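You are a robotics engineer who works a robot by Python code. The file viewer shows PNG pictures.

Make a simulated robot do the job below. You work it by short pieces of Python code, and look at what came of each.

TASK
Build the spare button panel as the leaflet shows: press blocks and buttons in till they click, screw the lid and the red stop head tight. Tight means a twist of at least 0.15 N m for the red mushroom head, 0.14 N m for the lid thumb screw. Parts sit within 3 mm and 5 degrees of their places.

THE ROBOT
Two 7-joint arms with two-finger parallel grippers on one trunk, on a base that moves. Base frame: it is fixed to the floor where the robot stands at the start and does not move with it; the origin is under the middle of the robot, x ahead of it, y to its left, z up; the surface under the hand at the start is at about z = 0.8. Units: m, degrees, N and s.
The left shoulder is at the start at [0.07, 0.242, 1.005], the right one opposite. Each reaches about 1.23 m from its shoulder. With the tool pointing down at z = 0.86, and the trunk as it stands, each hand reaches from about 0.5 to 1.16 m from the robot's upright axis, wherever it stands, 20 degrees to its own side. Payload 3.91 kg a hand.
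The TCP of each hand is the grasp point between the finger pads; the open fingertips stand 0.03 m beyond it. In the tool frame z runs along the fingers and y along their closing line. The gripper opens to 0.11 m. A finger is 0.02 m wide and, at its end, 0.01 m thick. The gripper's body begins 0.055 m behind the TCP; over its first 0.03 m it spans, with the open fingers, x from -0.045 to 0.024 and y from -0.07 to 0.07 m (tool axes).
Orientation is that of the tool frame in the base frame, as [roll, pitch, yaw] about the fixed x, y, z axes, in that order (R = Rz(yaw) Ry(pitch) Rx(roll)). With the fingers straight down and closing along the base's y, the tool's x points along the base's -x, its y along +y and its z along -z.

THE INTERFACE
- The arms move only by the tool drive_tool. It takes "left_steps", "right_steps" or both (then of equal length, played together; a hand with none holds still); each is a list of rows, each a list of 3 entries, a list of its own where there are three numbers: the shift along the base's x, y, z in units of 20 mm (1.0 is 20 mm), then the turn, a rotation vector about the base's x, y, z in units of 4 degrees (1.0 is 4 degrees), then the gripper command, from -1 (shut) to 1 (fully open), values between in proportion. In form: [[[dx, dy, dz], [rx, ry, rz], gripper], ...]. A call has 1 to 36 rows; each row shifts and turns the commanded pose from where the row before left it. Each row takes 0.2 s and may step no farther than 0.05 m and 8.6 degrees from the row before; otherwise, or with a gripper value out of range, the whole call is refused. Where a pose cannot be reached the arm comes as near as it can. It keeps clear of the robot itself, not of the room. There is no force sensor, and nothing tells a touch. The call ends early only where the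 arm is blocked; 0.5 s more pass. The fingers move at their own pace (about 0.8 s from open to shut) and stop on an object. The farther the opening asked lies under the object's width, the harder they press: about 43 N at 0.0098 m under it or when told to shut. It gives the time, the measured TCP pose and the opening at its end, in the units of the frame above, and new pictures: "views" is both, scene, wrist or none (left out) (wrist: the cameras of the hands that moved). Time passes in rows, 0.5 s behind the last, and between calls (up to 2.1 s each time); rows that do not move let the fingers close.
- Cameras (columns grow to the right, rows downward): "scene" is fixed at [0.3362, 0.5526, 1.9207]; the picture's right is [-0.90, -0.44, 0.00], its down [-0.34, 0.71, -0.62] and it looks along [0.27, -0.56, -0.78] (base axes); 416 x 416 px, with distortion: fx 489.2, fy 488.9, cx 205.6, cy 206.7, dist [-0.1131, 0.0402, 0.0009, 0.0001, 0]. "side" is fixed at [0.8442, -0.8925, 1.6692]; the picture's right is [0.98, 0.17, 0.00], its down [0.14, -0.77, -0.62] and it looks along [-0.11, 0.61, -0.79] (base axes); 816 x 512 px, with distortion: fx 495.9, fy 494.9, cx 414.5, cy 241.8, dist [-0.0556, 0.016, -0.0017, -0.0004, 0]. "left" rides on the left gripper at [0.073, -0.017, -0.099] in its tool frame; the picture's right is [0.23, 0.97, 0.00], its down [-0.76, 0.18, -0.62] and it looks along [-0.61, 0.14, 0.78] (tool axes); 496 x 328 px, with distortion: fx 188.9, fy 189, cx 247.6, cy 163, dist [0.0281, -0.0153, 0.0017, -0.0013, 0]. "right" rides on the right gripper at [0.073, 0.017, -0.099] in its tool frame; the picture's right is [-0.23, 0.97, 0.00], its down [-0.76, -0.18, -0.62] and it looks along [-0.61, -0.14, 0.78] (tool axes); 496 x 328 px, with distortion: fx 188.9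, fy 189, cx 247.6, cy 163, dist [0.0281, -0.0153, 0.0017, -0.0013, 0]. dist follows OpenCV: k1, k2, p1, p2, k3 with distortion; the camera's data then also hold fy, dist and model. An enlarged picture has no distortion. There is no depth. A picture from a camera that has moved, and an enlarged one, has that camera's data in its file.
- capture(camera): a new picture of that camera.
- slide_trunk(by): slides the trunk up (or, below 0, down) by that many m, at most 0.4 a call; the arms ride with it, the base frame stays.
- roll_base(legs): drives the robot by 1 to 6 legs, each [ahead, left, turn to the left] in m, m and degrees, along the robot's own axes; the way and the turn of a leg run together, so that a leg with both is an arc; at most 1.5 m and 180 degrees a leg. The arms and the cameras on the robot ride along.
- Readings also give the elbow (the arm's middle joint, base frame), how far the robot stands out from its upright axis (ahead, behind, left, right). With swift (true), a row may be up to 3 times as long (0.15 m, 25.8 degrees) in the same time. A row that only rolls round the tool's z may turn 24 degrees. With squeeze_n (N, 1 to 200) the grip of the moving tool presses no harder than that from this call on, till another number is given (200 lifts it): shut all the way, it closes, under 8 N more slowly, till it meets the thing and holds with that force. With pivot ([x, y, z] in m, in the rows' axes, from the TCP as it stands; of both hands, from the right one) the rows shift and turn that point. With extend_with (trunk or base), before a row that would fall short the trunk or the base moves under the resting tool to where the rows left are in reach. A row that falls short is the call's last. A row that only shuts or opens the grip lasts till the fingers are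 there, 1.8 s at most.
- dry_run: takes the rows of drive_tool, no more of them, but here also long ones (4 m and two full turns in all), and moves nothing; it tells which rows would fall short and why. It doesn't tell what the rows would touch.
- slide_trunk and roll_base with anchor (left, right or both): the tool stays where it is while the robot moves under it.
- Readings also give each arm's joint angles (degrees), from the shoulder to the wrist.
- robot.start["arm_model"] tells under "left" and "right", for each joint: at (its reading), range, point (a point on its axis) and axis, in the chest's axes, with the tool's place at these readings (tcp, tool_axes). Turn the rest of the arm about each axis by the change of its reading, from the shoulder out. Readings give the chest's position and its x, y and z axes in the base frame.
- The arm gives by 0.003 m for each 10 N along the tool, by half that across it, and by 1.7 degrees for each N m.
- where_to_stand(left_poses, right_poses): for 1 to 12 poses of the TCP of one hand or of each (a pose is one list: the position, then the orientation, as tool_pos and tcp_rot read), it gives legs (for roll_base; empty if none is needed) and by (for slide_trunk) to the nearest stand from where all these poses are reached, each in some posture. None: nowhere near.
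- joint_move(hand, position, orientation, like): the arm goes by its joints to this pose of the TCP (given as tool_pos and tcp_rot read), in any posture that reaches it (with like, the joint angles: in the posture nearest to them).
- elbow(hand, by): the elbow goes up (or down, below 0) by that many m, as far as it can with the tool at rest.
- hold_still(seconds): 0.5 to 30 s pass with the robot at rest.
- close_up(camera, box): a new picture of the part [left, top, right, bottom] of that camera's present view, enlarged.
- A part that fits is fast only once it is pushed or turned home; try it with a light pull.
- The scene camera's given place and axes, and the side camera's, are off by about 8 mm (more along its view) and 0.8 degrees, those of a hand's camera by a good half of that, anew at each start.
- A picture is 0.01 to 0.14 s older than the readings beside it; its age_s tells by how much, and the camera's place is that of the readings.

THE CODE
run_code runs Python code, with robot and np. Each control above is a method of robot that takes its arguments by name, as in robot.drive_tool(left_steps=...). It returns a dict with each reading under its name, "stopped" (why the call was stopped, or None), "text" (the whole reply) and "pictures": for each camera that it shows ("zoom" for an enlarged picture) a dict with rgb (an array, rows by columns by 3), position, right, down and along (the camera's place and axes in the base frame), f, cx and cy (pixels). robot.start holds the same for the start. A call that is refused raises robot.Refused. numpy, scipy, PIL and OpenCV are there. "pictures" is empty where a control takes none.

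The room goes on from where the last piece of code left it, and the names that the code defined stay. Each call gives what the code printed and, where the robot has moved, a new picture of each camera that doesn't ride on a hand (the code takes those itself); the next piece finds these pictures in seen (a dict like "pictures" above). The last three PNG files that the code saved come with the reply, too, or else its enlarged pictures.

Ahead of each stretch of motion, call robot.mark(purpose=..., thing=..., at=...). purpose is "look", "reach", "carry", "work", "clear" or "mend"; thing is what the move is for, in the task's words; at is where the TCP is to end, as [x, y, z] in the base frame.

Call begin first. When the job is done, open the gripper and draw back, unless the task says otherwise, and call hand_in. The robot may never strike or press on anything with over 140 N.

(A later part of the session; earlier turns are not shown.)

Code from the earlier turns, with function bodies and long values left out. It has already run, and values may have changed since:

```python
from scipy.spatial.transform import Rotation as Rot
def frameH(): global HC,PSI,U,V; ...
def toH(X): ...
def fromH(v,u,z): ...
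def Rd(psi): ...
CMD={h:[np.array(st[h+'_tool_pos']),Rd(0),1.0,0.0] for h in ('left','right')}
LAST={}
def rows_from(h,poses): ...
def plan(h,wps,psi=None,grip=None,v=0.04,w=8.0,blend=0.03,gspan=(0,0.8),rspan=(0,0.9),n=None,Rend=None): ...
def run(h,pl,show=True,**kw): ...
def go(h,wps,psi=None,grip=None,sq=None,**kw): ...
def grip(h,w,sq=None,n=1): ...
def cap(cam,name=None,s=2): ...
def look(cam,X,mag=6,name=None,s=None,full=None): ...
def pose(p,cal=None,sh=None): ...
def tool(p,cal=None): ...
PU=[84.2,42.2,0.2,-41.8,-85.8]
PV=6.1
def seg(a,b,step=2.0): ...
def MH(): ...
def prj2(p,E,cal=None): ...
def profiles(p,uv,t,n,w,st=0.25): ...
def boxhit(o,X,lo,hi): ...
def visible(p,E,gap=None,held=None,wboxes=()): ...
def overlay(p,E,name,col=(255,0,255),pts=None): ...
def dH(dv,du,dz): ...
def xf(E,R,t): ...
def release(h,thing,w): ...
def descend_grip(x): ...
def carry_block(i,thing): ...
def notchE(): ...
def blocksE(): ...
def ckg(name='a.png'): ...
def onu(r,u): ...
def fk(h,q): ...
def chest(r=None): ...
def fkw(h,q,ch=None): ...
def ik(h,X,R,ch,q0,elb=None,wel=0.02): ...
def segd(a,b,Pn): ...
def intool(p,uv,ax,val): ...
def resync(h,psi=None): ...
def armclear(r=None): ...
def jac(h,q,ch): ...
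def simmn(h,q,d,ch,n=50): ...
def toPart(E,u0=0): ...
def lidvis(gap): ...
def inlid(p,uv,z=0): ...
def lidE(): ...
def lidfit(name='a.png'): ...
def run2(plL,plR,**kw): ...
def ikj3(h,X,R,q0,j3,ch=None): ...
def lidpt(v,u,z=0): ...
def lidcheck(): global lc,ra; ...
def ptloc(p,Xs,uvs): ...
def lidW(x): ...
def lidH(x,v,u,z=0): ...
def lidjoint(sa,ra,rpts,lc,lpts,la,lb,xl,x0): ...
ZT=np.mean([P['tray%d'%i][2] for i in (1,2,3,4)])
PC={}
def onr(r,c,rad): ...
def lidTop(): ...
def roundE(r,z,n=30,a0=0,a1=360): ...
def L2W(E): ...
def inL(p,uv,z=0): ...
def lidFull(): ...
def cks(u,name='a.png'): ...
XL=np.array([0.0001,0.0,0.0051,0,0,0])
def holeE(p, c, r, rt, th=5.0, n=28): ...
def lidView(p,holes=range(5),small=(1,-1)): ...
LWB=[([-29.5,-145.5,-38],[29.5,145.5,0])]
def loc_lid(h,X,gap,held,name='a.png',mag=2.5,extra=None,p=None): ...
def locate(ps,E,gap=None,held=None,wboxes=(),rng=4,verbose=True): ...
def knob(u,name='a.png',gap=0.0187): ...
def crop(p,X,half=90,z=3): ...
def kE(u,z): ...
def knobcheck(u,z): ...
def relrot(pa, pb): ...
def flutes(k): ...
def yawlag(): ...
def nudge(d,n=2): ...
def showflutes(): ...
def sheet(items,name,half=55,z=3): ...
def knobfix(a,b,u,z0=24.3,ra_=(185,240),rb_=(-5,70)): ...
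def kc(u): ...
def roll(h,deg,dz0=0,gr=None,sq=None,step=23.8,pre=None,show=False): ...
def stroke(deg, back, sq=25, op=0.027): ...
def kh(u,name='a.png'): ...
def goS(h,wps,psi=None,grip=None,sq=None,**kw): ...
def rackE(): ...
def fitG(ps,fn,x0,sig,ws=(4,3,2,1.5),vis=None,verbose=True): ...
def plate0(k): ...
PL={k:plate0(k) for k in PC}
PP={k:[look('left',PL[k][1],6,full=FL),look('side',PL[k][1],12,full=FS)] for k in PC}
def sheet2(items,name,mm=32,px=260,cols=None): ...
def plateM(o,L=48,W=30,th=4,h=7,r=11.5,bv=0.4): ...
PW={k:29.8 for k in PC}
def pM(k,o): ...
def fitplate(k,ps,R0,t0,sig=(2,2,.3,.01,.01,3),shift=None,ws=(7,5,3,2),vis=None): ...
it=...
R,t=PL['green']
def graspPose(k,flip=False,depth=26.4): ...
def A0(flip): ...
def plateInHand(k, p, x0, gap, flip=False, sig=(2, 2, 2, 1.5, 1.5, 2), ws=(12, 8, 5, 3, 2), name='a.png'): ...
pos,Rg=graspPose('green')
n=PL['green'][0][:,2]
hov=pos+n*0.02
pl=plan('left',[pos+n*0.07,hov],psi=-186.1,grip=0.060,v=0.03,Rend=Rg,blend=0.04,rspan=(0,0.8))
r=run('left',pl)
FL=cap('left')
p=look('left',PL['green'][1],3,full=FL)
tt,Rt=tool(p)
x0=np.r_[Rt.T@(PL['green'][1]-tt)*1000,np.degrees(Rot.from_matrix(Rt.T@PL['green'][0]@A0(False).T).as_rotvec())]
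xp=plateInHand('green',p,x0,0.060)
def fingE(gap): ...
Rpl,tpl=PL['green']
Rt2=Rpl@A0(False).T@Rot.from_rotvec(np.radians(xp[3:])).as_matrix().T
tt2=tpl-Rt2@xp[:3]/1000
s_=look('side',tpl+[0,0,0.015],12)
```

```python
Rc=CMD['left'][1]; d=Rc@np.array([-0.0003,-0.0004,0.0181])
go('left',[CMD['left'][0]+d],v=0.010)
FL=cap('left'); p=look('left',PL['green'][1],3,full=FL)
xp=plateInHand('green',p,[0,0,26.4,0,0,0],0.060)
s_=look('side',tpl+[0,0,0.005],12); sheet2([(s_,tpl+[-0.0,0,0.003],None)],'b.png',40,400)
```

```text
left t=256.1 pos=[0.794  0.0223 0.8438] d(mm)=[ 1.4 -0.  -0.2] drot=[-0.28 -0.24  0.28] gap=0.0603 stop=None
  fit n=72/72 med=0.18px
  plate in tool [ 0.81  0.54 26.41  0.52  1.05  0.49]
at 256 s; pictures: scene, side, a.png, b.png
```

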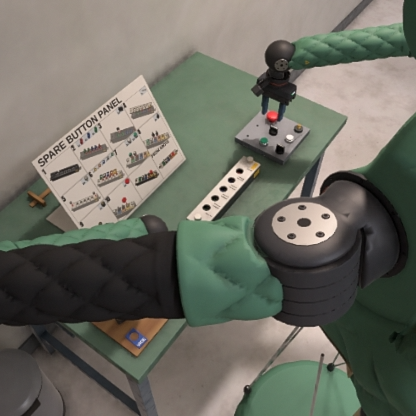

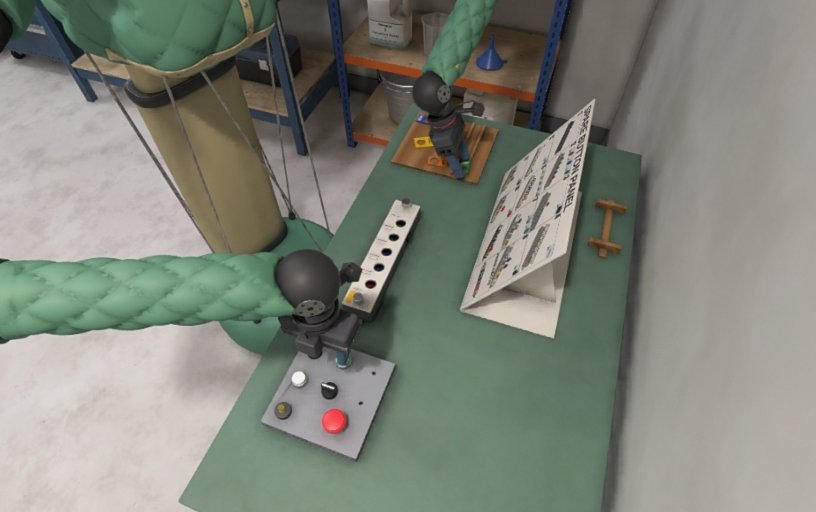

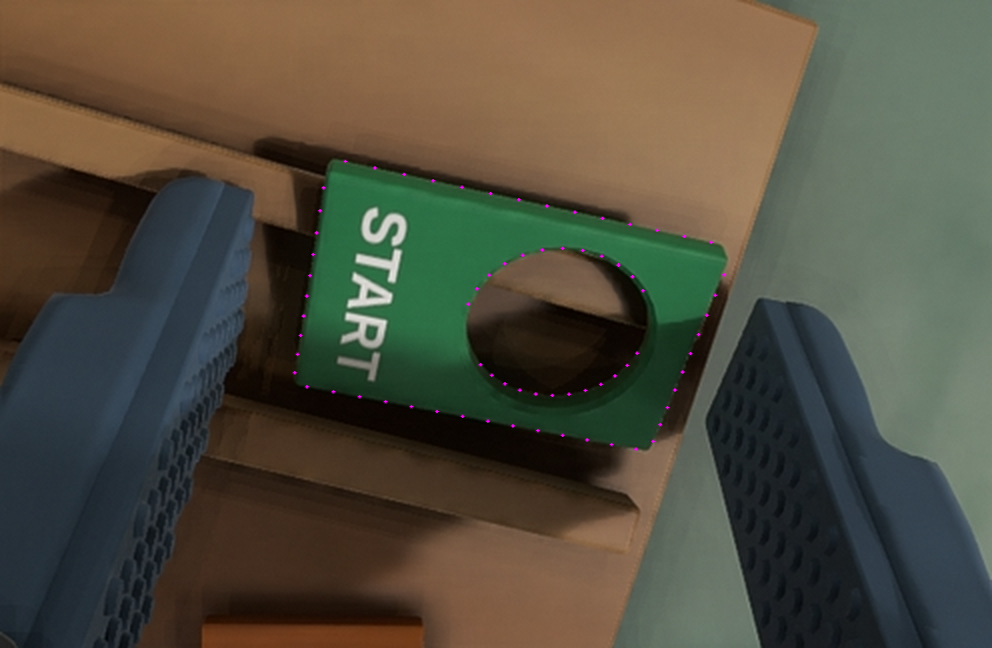

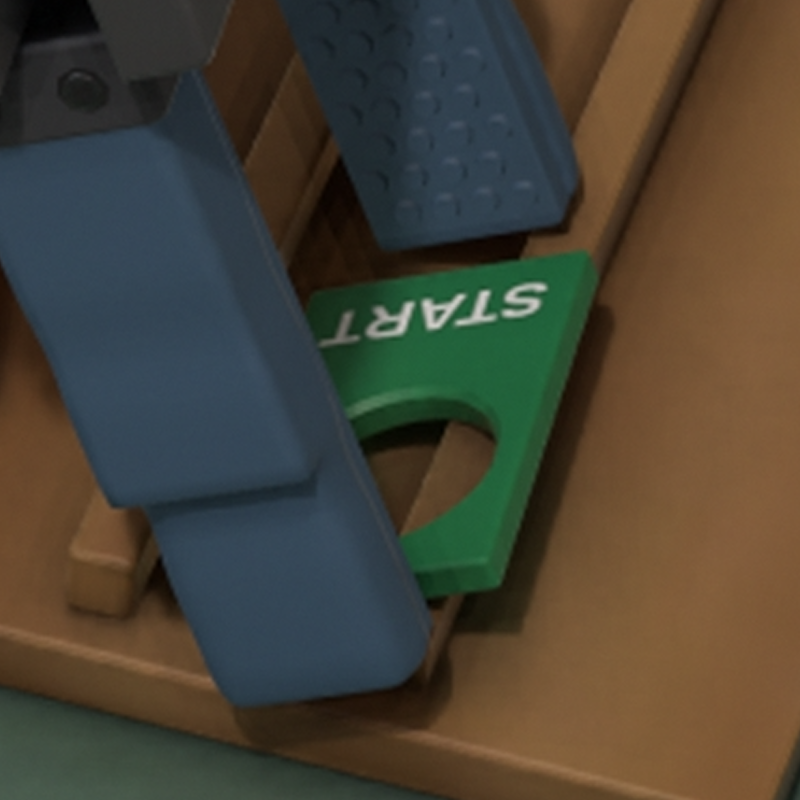

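```python
grip('left',0.0,sq=14)
FL=cap('left'); p=look('left',PL['green'][1],3,full=FL)
xp=plateInHand('green',p,[0.8,0,26.4,0,0.5,0],LAST['left_finger_gap']+0.001)
```

```text
left t=257.5 pos=[0.7937 0.0219 0.8439] d(mm)=[ 1.1 -0.4 -0.1] drot=[-0.16  0.05  0.33] gap=0.0478 stop=None
  fit n=59/59 med=0.15px
  plate in tool [-0.27 -0.23 25.97  1.62  0.21  1.77]
at 258 s; pictures: scene, side, a.png
```

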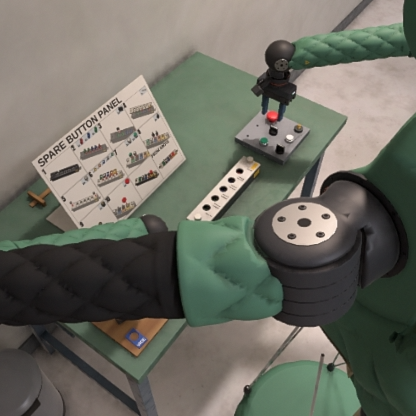

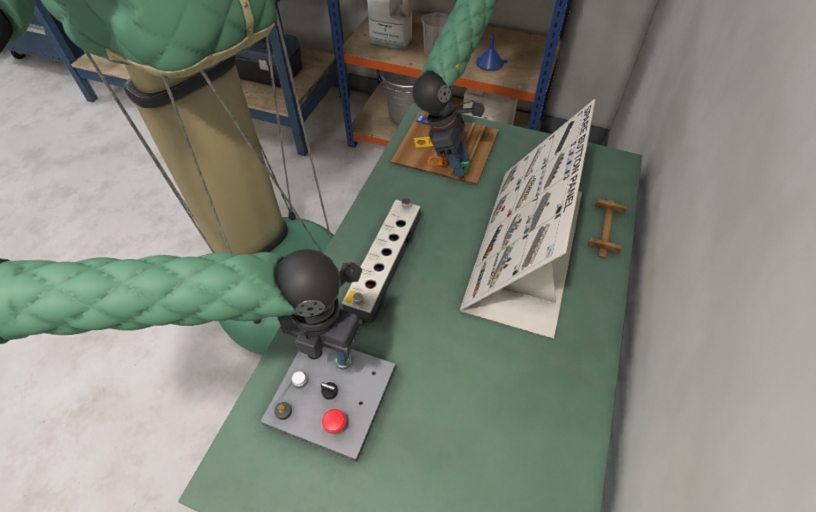

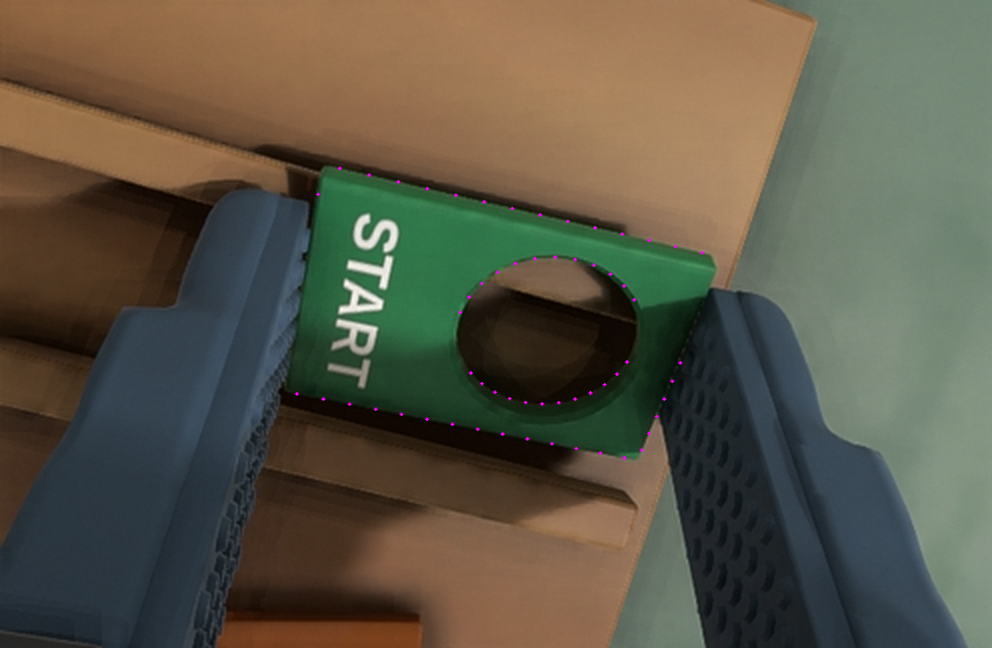

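```python
LWB0=list(LWB); LWB=LWB0+[([-10,123,5],[10,143,23.3]),([-10,-143,5],[10,-123,23.3])]
PLBOX=([-20,-25,25],[20,25,31])
def placeT(i,h,xp=np.array([0,0,26.4]),psi=PSI-90): return fromH(PV-7,PU[i],5.1+4.1+h)-Rd(psi)@xp[:3]/1000
tgt=placeT(0,5,np.array([0.4,0,26.4]))
p0=CMD['left'][0]
pl=plan('left',[p0+n*0.03,np.r_[(p0+n*0.03)[:2]+[-0.01,-0.02],0.92],np.r_[tgt[:2],0.92],tgt],psi=PSI-90,Rend=Rd(PSI-90),v=0.035,w=8,blend=[0.015,0.04,0.025],rspan=(0.12,0.85))
print(robot.dry_run(left_steps=rows_from('left',pl[0]))['text'],len(pl[0]))
robot.mark(purpose='carry',thing='green START legend plate',at=[float(a) for a in placeT(0,0)])
r=run('left',pl); print(r['left_joint angles'])
FL=cap('left'); p=look('left',fromH(0,PU[0]+10,8),2.5,full=FL)
xp=plateInHand('green',p,[0.4,0,26.4,0.4,0.5,0.4],0.049,sig=(2,2,1,.5,1.5,.3),name='b.png')
HOLES=[1,2,3,4]
loc_lid('left',None,0.049,PLBOX,'a.png',p=p)
```

```text
every row is in reach 26
left t=263.8 pos=[ 0.6833 -0.2077  0.8796] d(mm)=[ 0.3  0.5 -1. ] drot=[ 0.28 -0.15 -0.15] gap=0.0478 stop=None
[64.4, 35.8, -99.7, 115.3, 59.4, -77.9, 15.1]
  fit n=61/62 med=0.28px
  plate in tool [-0.65 -0.67 26.54  0.04 -0.11  0.64]
  locate n=63/63 med=0.25px shift=[-0.78 -0.23 -0.3 ]
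at 264 s; pictures: scene, side, b.png, a.png
```

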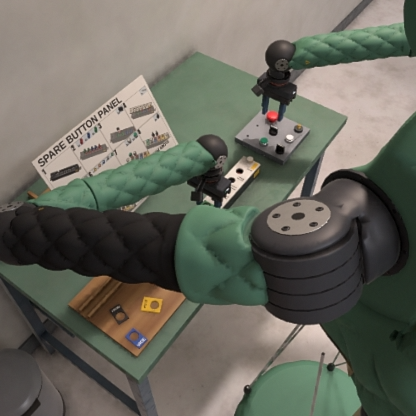

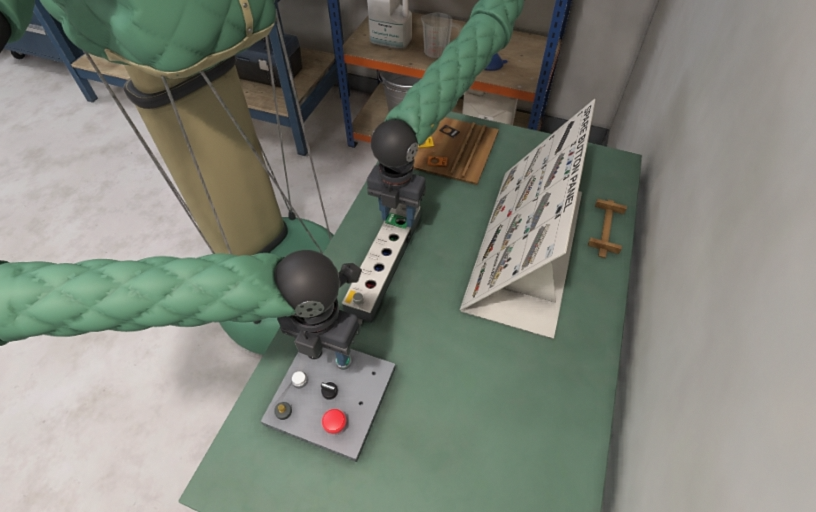

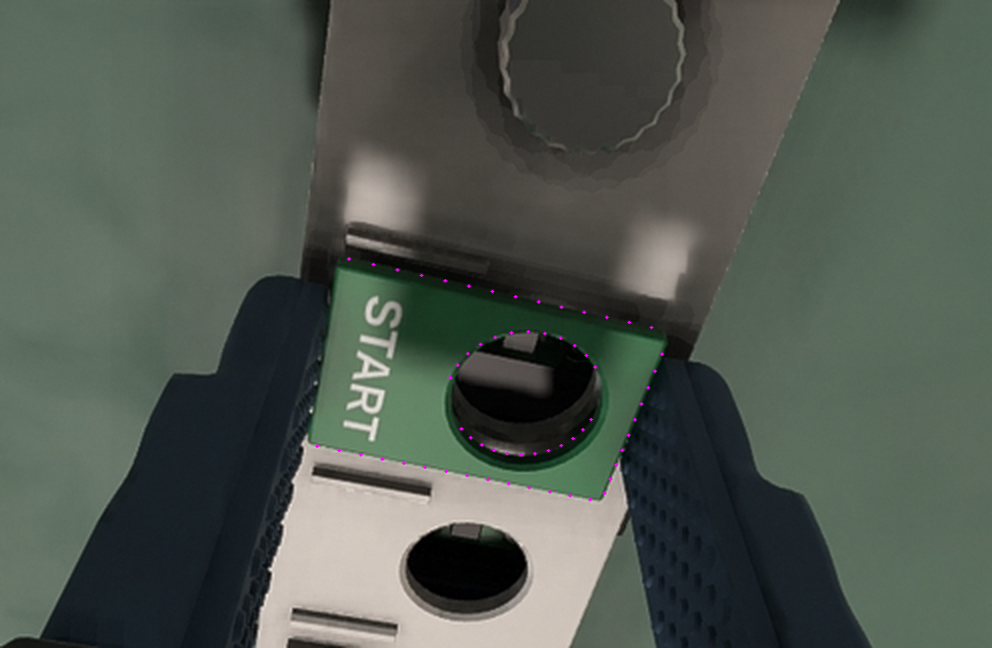

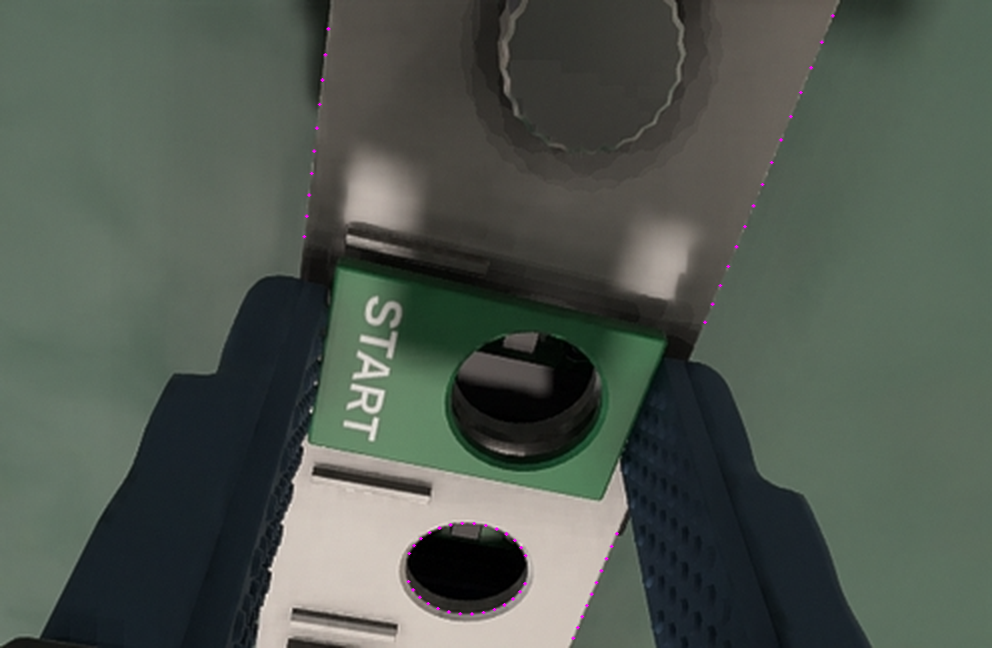

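```python
def plateH(k,i,p,xp,flip=False,name='a.png',gap=0.049):
    tt,Rt=tool(p); R0=Rt@Rot.from_rotvec(np.radians(xp[3:])).as_matrix()@A0(flip); t0=tt+Rt@xp[:3]/1000
    hole=lambda R,t: toH(t+R[:,0]*0.007)-[PV,PU[i],9.2]
    print('  hand cam: hole off',hole(R0,t0).round(2),'yaw',round(np.degrees(np.arctan2(R0[1,0],R0[0,0]))-PSI,2),'tool-cmd',((tt-CMD['left'][0])@MH()*1000).round(2))
    s_=look('side',t0,12)
    def vis(q,E):
        if q['cam']=='left': return visible(q,E,gap)
        X=(E[:,:3]-tt)@Rt*1000; oo=(pose(q)[1]-tt)@Rt*1000; g=gap*500; ok=visible(q,E)
        for lo,hi in [([-11,g-1,-60],[11,g+13,31]),([-11,-g-13,-60],[11,-g+1,31])]: ok&=~boxhit(oo,X,np.array(lo,float),np.array(hi,float))
        return ok
    R,t,it=fitplate(k,[p,s_],R0,t0,sig=(1.5,1.5,1.5,1,.7,.7),ws=(4,3,2),vis=vis)
    it[1]=(s_,t,np.vstack([it[1][2],L2W(lidView(s_,HOLES))]))
    if name: sheet2(it,name,42,300)
    e=hole(R,t); print('  both: hole off',e.round(2),'yaw',round(np.degrees(np.arctan2(R[1,0],R[0,0]))-PSI,2),'tilt',(np.degrees(R[:,2]@MH())[:2]).round(2)); return e
e=plateH('green',0,p,xp)
```

```text
hand cam: hole off [-0.33  0.06  4.06] yaw -0.82 tool-cmd [ 0.28  1.05 -0.81]
  fit n=110/125 med=0.40px
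   green [ 0.07  0.3   0.3  -1.25  0.17 -0.43  0.    0.    0.  ] t [ 0.6828 -0.2073  0.8536] up -11.1 n [0.005 0.017 1.   ]
  both: hole off [-0.31  0.31  4.34] yaw -1.26 tilt [0.09 1.02]
at 264 s; pictures: a.png
```

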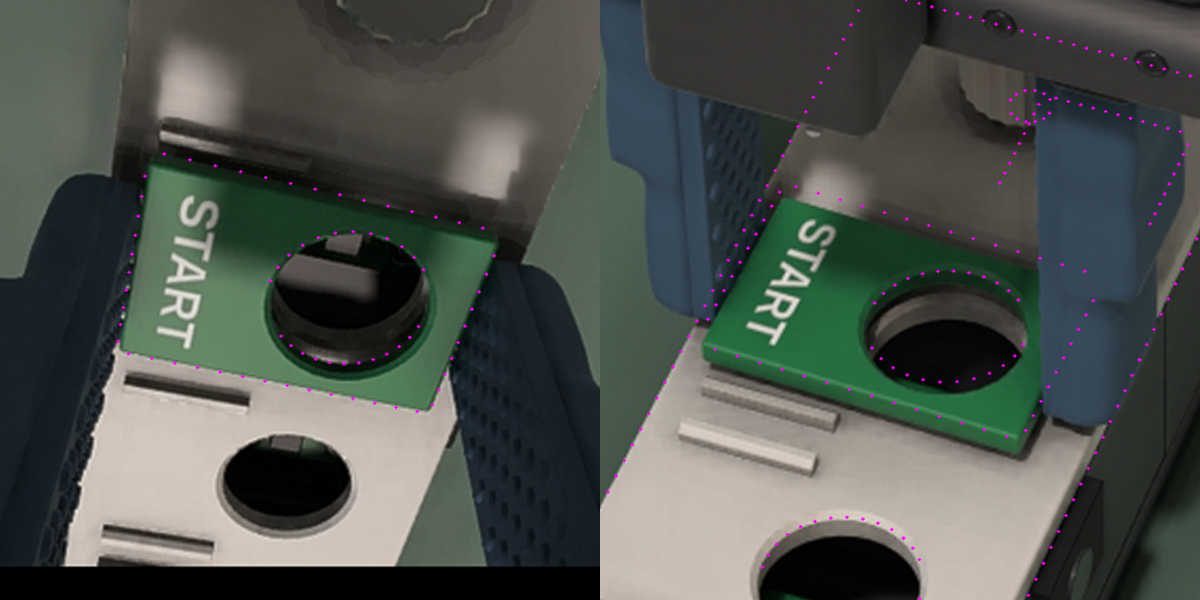

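```python
def score(p,E):
    uv,t,n=prj2(p,E); o,g=profiles(p,uv,t,n,1.0,0.5); return np.minimum(g[:,len(o)//2],0.06).sum()
def plateH(k,i,p,xp,flip=False,name='a.png',gap=0.049,cams=('side',)):
    tt,Rt=tool(p); R0=Rt@Rot.from_rotvec(np.radians(xp[3:])).as_matrix()@A0(flip); t0=tt+Rt@xp[:3]/1000
    hole=lambda R,t: toH(t+R[:,0]*0.007)-[PV,PU[i],9.2]
    print('  hand cam: hole off',hole(R0,t0).round(2),'yaw',round(np.degrees(np.arctan2(R0[1,0],R0[0,0]))-PSI,2),'tool-cmd',((tt-CMD['left'][0])@MH()*1000).round(2))
    s_=look('side',t0,12)
    def vis(q,E):
        if q['cam']=='left': return visible(q,E,gap)
        X=(E[:,:3]-tt)@Rt*1000; oo=(pose(q)[1]-tt)@Rt*1000; g=gap*500; ok=visible(q,E)
        for lo,hi in [([-11,g-1,-60],[11,g+13,31]),([-11,-g-13,-60],[11,-g+1,31])]: ok&=~boxhit(oo,X,np.array(lo,float),np.array(hi,float))
        return ok
    d=t0-pose(p)[1]; d/=np.linalg.norm(d); E=xf(pM(k,R0.T@(pose(s_)[1]-t0)*1000),R0,t0); E=E[vis(s_,E)]
    ss=np.arange(-4,4.01,0.2); sc=[score(s_,E+np.r_[d*a/1000,0,0,0]) for a in ss]; a=ss[np.argmax(sc)]; print('  along ray',round(a,1))
    R,t,it=fitplate(k,[p,s_],R0,t0+d*a/1000,sig=(1.5,1.5,1.5,1,.7,.7),ws=(2.5,2,1.5),vis=vis)
    it[1]=(s_,t,np.vstack([it[1][2],L2W(lidView(s_,HOLES)[:-60]),xf(fingE(gap),Rt,tt)]))
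    if name: sheet2(it,name,42,380)
    e=hole(R,t); print('  both: hole off',e.round(2),'yaw',round(np.degrees(np.arctan2(R[1,0],R[0,0]))-PSI,2),'tilt',(np.degrees(R[:,2]@MH())[:2]).round(2)); return e
e=plateH('green',0,p,xp)
```

```text
hand cam: hole off [-0.33  0.06  4.06] yaw -0.82 tool-cmd [ 0.28  1.05 -0.81]
  along ray 1.6
  fit n=114/124 med=0.33px
   green [ 0.08 -0.02 -0.04 -0.9   0.16 -0.43  0.    0.    0.  ] t [ 0.6829 -0.2084  0.8519] up -11.1 n [0.003 0.011 1.   ]
  both: hole off [-0.06 -0.82  2.64] yaw -1.26 tilt [0.08 0.67]
at 264 s; pictures: a.png
```

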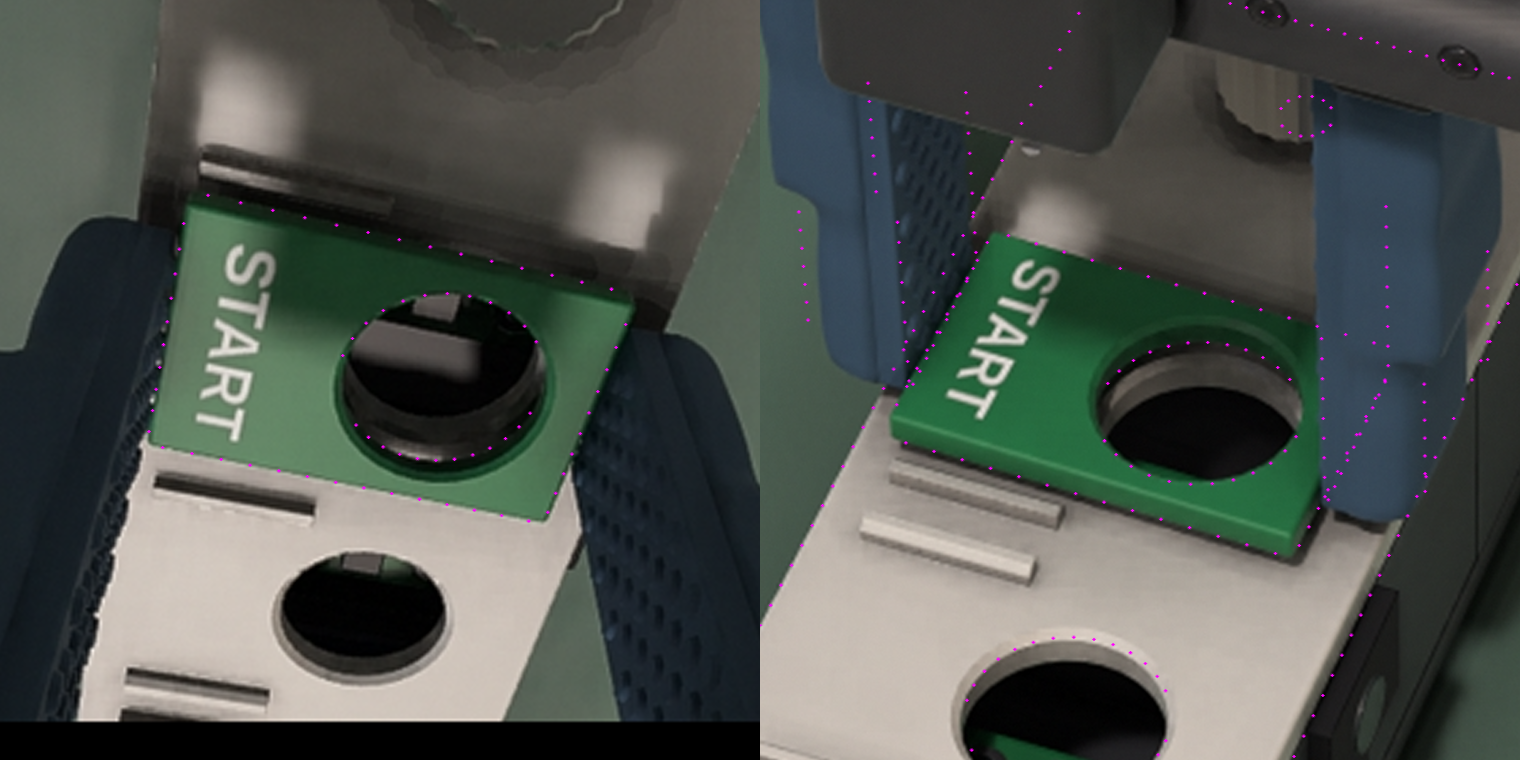

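```python
p0=CMD['left'][0]
go('left',[p0+dH(0,0.8,-0.3),p0+dH(0,0.8,-3.2)],psi=CMD['left'][3]+1.0,v=0.002,blend=0.0005,n=4,rspan=(0,0.5))
FL=cap('left'); p=look('left',fromH(0,PU[0]+10,8),2.5,full=FL)
xp=plateInHand('green',p,[-1.2,-0.5,27.6,0.2,0.0,0.8],0.049,sig=(2,2,.5,.5,1.5,.3),name=None,ws=(5,3,2))
loc_lid('left',None,0.049,PLBOX,None,p=p)
e=plateH('green',0,p,xp)
```

```text
left t=265.1 pos=[ 0.6848 -0.2054  0.8776] d(mm)=[1.7 2.  0.2] drot=[ 0.51  0.02 -0.15] gap=0.0478 stop=None
  fit n=59/62 med=0.27px
  plate in tool [-1.13 -0.24 27.51  0.27 -1.4   0.84]
  locate n=62/62 med=0.18px shift=[0.38 0.15 0.63]
  hand cam: hole off [0.6  0.22 0.15] yaw 0.03 tool-cmd [ 0.77  0.77 -0.52]
  along ray 0.2
  fit n=109/124 med=0.38px
   green [-0.04 -0.17  0.13  0.12  0.88  0.41  0.    0.    0.  ] t [ 0.6836 -0.2079  0.8493] up -9.4 n [0.021 0.013 1.   ]
  both: hole off [ 0.61 -0.02 -0.  ] yaw 0.42 tilt [1.05 0.93]
at 265 s; pictures: scene, side, a.png
```

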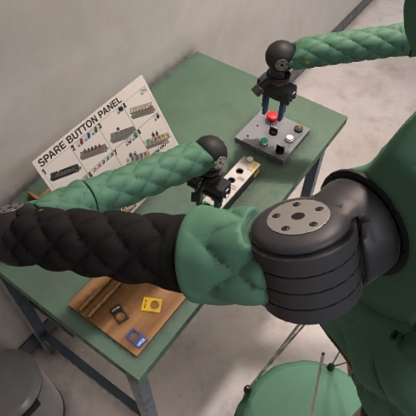

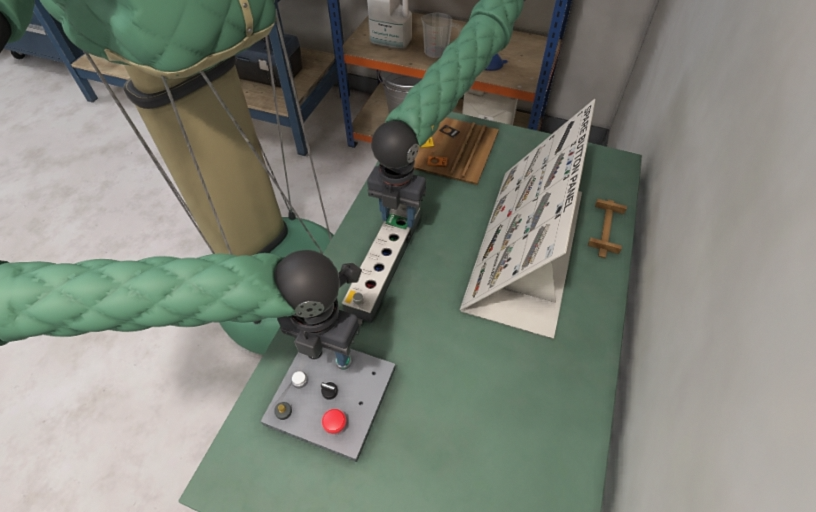

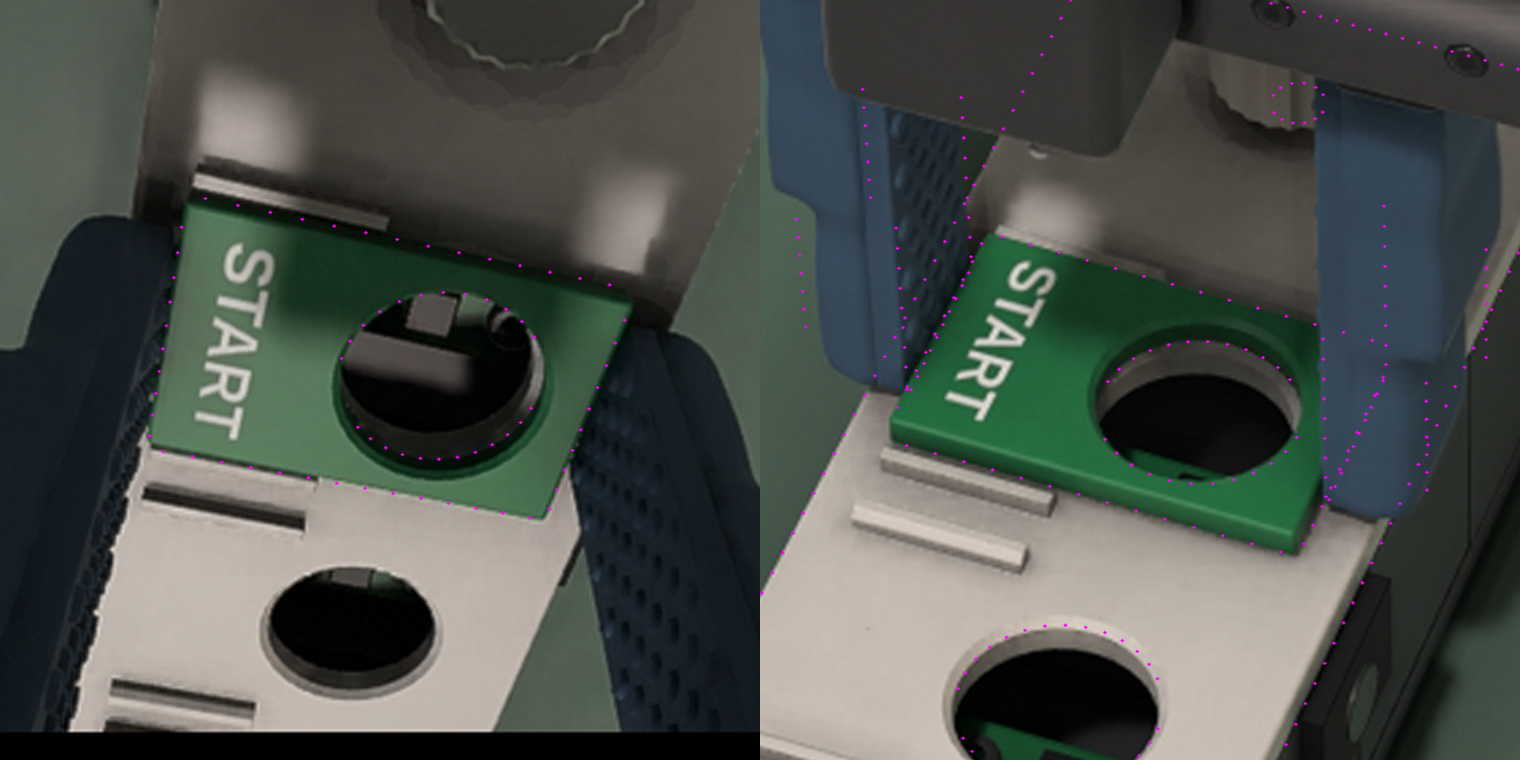

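```python
def toPlate(k,psi,dry=False):
    pos,Rg=graspPose(k); hov=pos+[0,0,0.016]; p0=CMD['left'][0]
    pl=plan('left',[np.r_[p0[:2],0.925],np.r_[hov[:2],0.915],hov],psi=psi,grip=0.060,v=0.05,w=16,blend=[0.03,0.04],rspan=(0.12,0.88))
    assert np.allclose(pl[0][-1][1],Rg,atol=0.01)
    print(robot.dry_run(left_steps=rows_from('left',pl[0]))['text'],len(pl[0]))
    if dry: return pl
    robot.mark(purpose='reach',thing=NAME[k],at=[float(a) for a in pos])
    r=run('left',pl,swift=True); print(r['left_joint angles'],r['left_elbow'])
    return lookPlate(k)
def lookPlate(k,gap=0.060,sig=(2,2,.6,.3,.3,2)):
    global p,xp
    FL=cap('left'); p=look('left',PL[k][1],3,full=FL)
    tt,Rt=tool(p); x0=np.r_[Rt.T@(PL[k][1]-tt)*1000,np.degrees(Rot.from_matrix(Rt.T@PL[k][0]@A0(False).T).as_rotvec())]; print('  predicted',x0.round(2))
    xp=plateInHand(k,p,x0,gap,sig=sig); return x0
NAME={'green':'green START legend plate','black':'black RESET legend plate','blue':'blue VICE legend plate','orange':'orange BELT legend plate','yellow':'yellow STOP legend plate'}
up=lambda k: np.degrees(np.arctan2(PL[k][0][1,0],PL[k][0][0,0]))
pl=toPlate('black',up('black')-90,dry=True)
print([toH(q[0]).round(0).tolist() for q in pl[0]])
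```

```text
every row is in reach 18
[[-1.0, 85.0, 41.0], [-1.0, 85.0, 53.0], [-1.0, 88.0, 71.0], [-1.0, 109.0, 84.0], [-0.0, 142.0, 83.0], [0.0, 176.0, 83.0], [0.0, 210.0, 82.0], [1.0, 244.0, 81.0], [1.0, 278.0, 80.0], [1.0, 312.0, 79.0], [2.0, 346.0, 78.0], [2.0, 381.0, 77.0], [3.0, 415.0, 76.0], [3.0, 446.0, 70.0], [3.0, 461.0, 48.0], [3.0, 462.0, 29.0], [3.0, 462.0, 18.0], [3.0, 462.0, 14.0]]
at 265 s; pictures: scene, side
```

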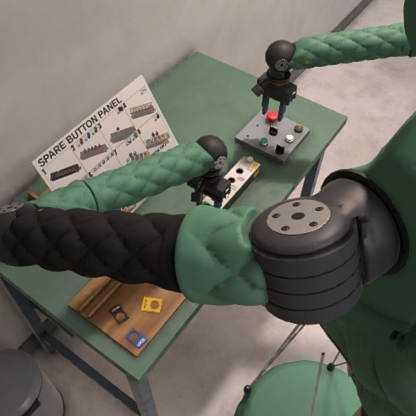

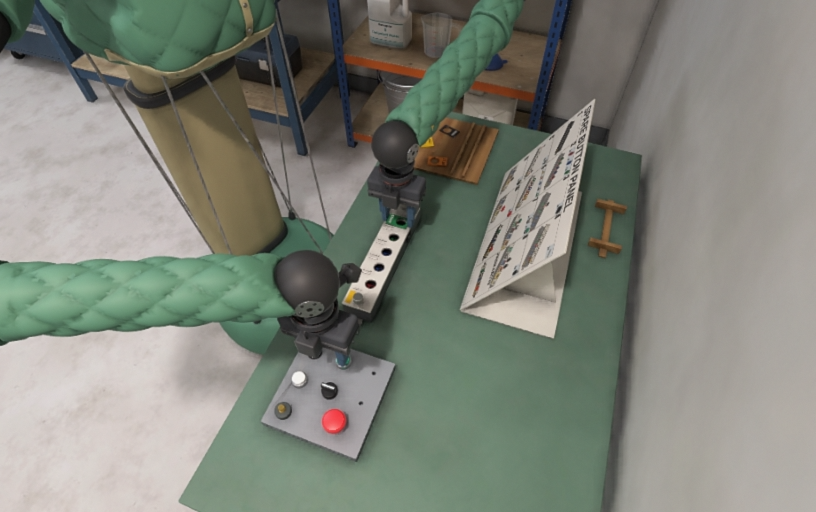

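```python
release('left',NAME['green'],0.060)
x0=toPlate('black',up('black')-90)
s_=look('side',fromH(0,PU[0],9),12); R,t,it=fitplate('green',[s_],MH(),fromH(PV-7+0.5,PU[0],9.2),sig=(1.5,1.5,.01,.01,.01,1),ws=(3,2,1.5)); print(toH(t)-[PV-7,PU[0],9.2]); sheet2(it,'b.png',42,300)
```

```text
left t=265.6 pos=[ 0.6849 -0.2058  0.8773] d(mm)=[ 1.8  1.6 -0.1] drot=[ 0.51  0.02 -0.15] gap=0.0604 stop=None
every row is in reach 18
left t=270.2 pos=[0.7522 0.1634 0.8538] d(mm)=[ 0.7 -0.2 -0.2] drot=[-0.31  0.28  0.1 ] gap=0.0604 stop=None
[39.0, 77.1, -82.7, 126.7, 53.0, -63.8, 150.0] [0.6983, 0.608, 1.2843]
  predicted [-0.15  0.57 42.7   0.07 -0.46 -0.04]
  fit n=72/72 med=0.12px
  plate in tool [ 0.42 -0.2  41.51  0.05 -0.48 -0.11]
  fit n=62/72 med=0.17px
   green [ 0.06 -0.27  0.    0.    0.   -0.08  0.    0.    0.  ] t [ 0.6836 -0.2081  0.8492] up -9.9 n [ 0. -0.  1.]
[ 0.6026 -0.256   0.    ]
at 270 s; pictures: scene, side, a.png, b.png
```

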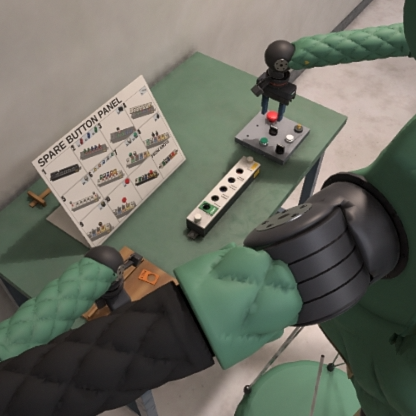

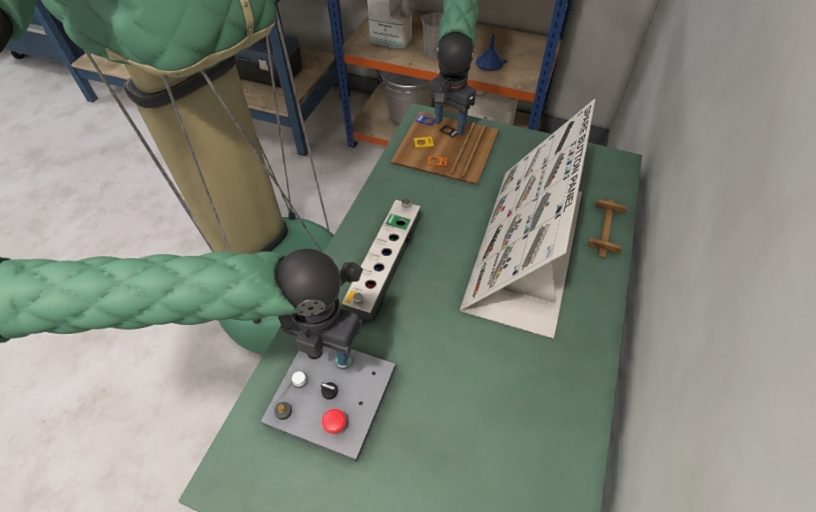

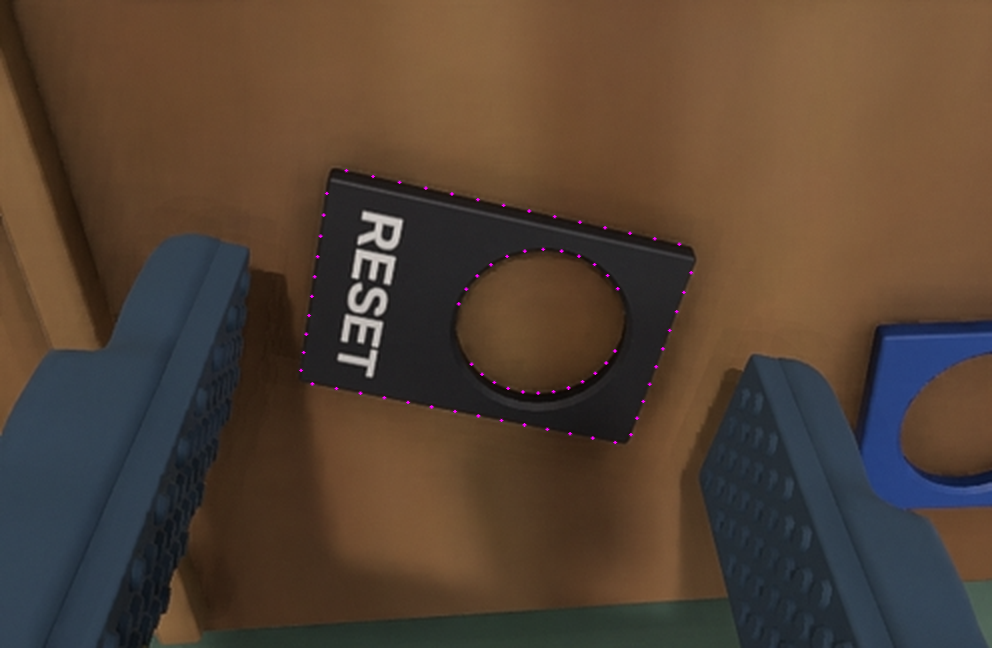

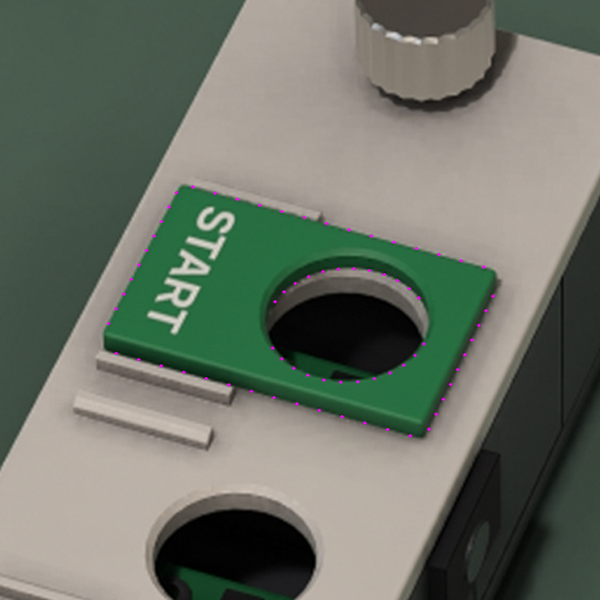

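```python
def pickPlate(k,x0):
    global p,xp
    zt=(x0[2]+xp[2]+1.1)/2; Rc=CMD['left'][1]; d=Rc@np.array([xp[0]-0.5,xp[1],zt-26.3])/1000
    go('left',[CMD['left'][0]+d],psi=CMD['left'][3]-(xp[5]-0.3 if abs(xp[5]-0.3)>0.7 else 0),v=0.010)
    grip('left',0.0,sq=14)
    FL=cap('left'); p=look('left',PL[k][1],3,full=FL)
    xp=plateInHand(k,p,[0,-0.2,26.3,0.2,0,0.4],0.049,sig=(2,2,.3,.3,.3,.5),name='b.png')
    assert 0.0465<LAST['left_finger_gap']<0.0495 and abs(xp[0])<3
def carryPlate(k,i):
    global p,xp,HOLES
    tgt=placeT(i,4.5,np.array([xp[0],xp[1],26.4]))+dH(-0.6,-0.7,0.5); p0=CMD['left'][0]
    pl=plan('left',[np.r_[p0[:2],0.92],np.r_[tgt[:2],0.92],tgt],psi=PSI-90+0.3,v=0.045,w=14,blend=[0.04,0.025],rspan=(0.1,0.85))
    print(robot.dry_run(left_steps=rows_from('left',pl[0]))['text'],len(pl[0]))
    robot.mark(purpose='carry',thing=NAME[k],at=[float(a) for a in placeT(i,0)])
    r=run('left',pl,swift=True); print(r['left_joint angles'])
    HOLES=list(range(i+1,5)); return chkPlate(k,i)
def chkPlate(k,i):
    global p,xp
    FL=cap('left'); p=look('left',fromH(0,PU[i]+8,8),2.5,full=FL)
    xp=plateInHand(k,p,xp,0.049,sig=(2,2,.2,.3,.7,.3),name=None,ws=(5,3,2))
    loc_lid('left',None,0.049,([-PW[k]/2-2,-25,25],[PW[k]/2+2,25,31]),'c.png',p=p,extra=doneE(p,i))
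    return plateH(k,i,p,xp)
DONE={0:('green',fromH(PV-7+0.6,PU[0]-0.1,9.2),MH())}
def doneE(p,i):
    R,t=lidW(XL); out=[]
    for j,(k,tp,Rp) in DONE.items():
        E=xf(pM(k,Rp.T@(pose(p)[1]-tp)*1000),Rp,tp); out.append(np.c_[(E[:,:3]-t)@R*1000,E[:,3:]@R])
    return np.vstack(out)
pickPlate('black',x0)
e=carryPlate('black',1)
```

```text
left t=271.2 pos=[0.7535 0.164  0.8378] d(mm)=[1.8 0.4 0.1] drot=[-0.35  0.19  0.1 ] gap=0.0604 stop=None
left t=272.6 pos=[0.7538 0.1639 0.8378] d(mm)=[2.1 0.3 0.1] drot=[-0.44  0.23  0.3 ] gap=0.0472 stop=None
  fit n=54/54 med=0.25px
  plate in tool [ 1.16  0.03 26.23  0.31 -0.09  0.07]
every row is in reach 21
left t=278.0 pos=[ 0.6757 -0.2499  0.8812] d(mm)=[0.8 1.  0.6] drot=[ 0.08 -0.12  0.25] gap=0.0472 stop=None
[64.0, 31.5, -98.1, 112.1, 60.1, -79.2, 16.2]
  fit n=63/63 med=0.37px
  plate in tool [ 1.11 -0.25 26.27  0.32 -0.44  0.09]
  locate n=108/113 med=0.22px shift=[ 1.49 -0.22 -0.75]
  hand cam: hole off [0.03 0.81 5.79] yaw 0.41 tool-cmd [0.86 1.48 0.69]
  along ray 0.0
  fit n=109/124 med=0.26px
   black [-0.21 -0.06 -0.1   0.29 -0.11  0.15  0.    0.    0.  ] t [ 0.6758 -0.2485  0.8549] up -9.3 n [0.002 0.001 1.   ]
  both: hole off [-0.17  0.73  5.71] yaw 0.56 tilt [0.08 0.08]
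at 278 s; pictures: scene, side, b.png, c.png, a.png
```

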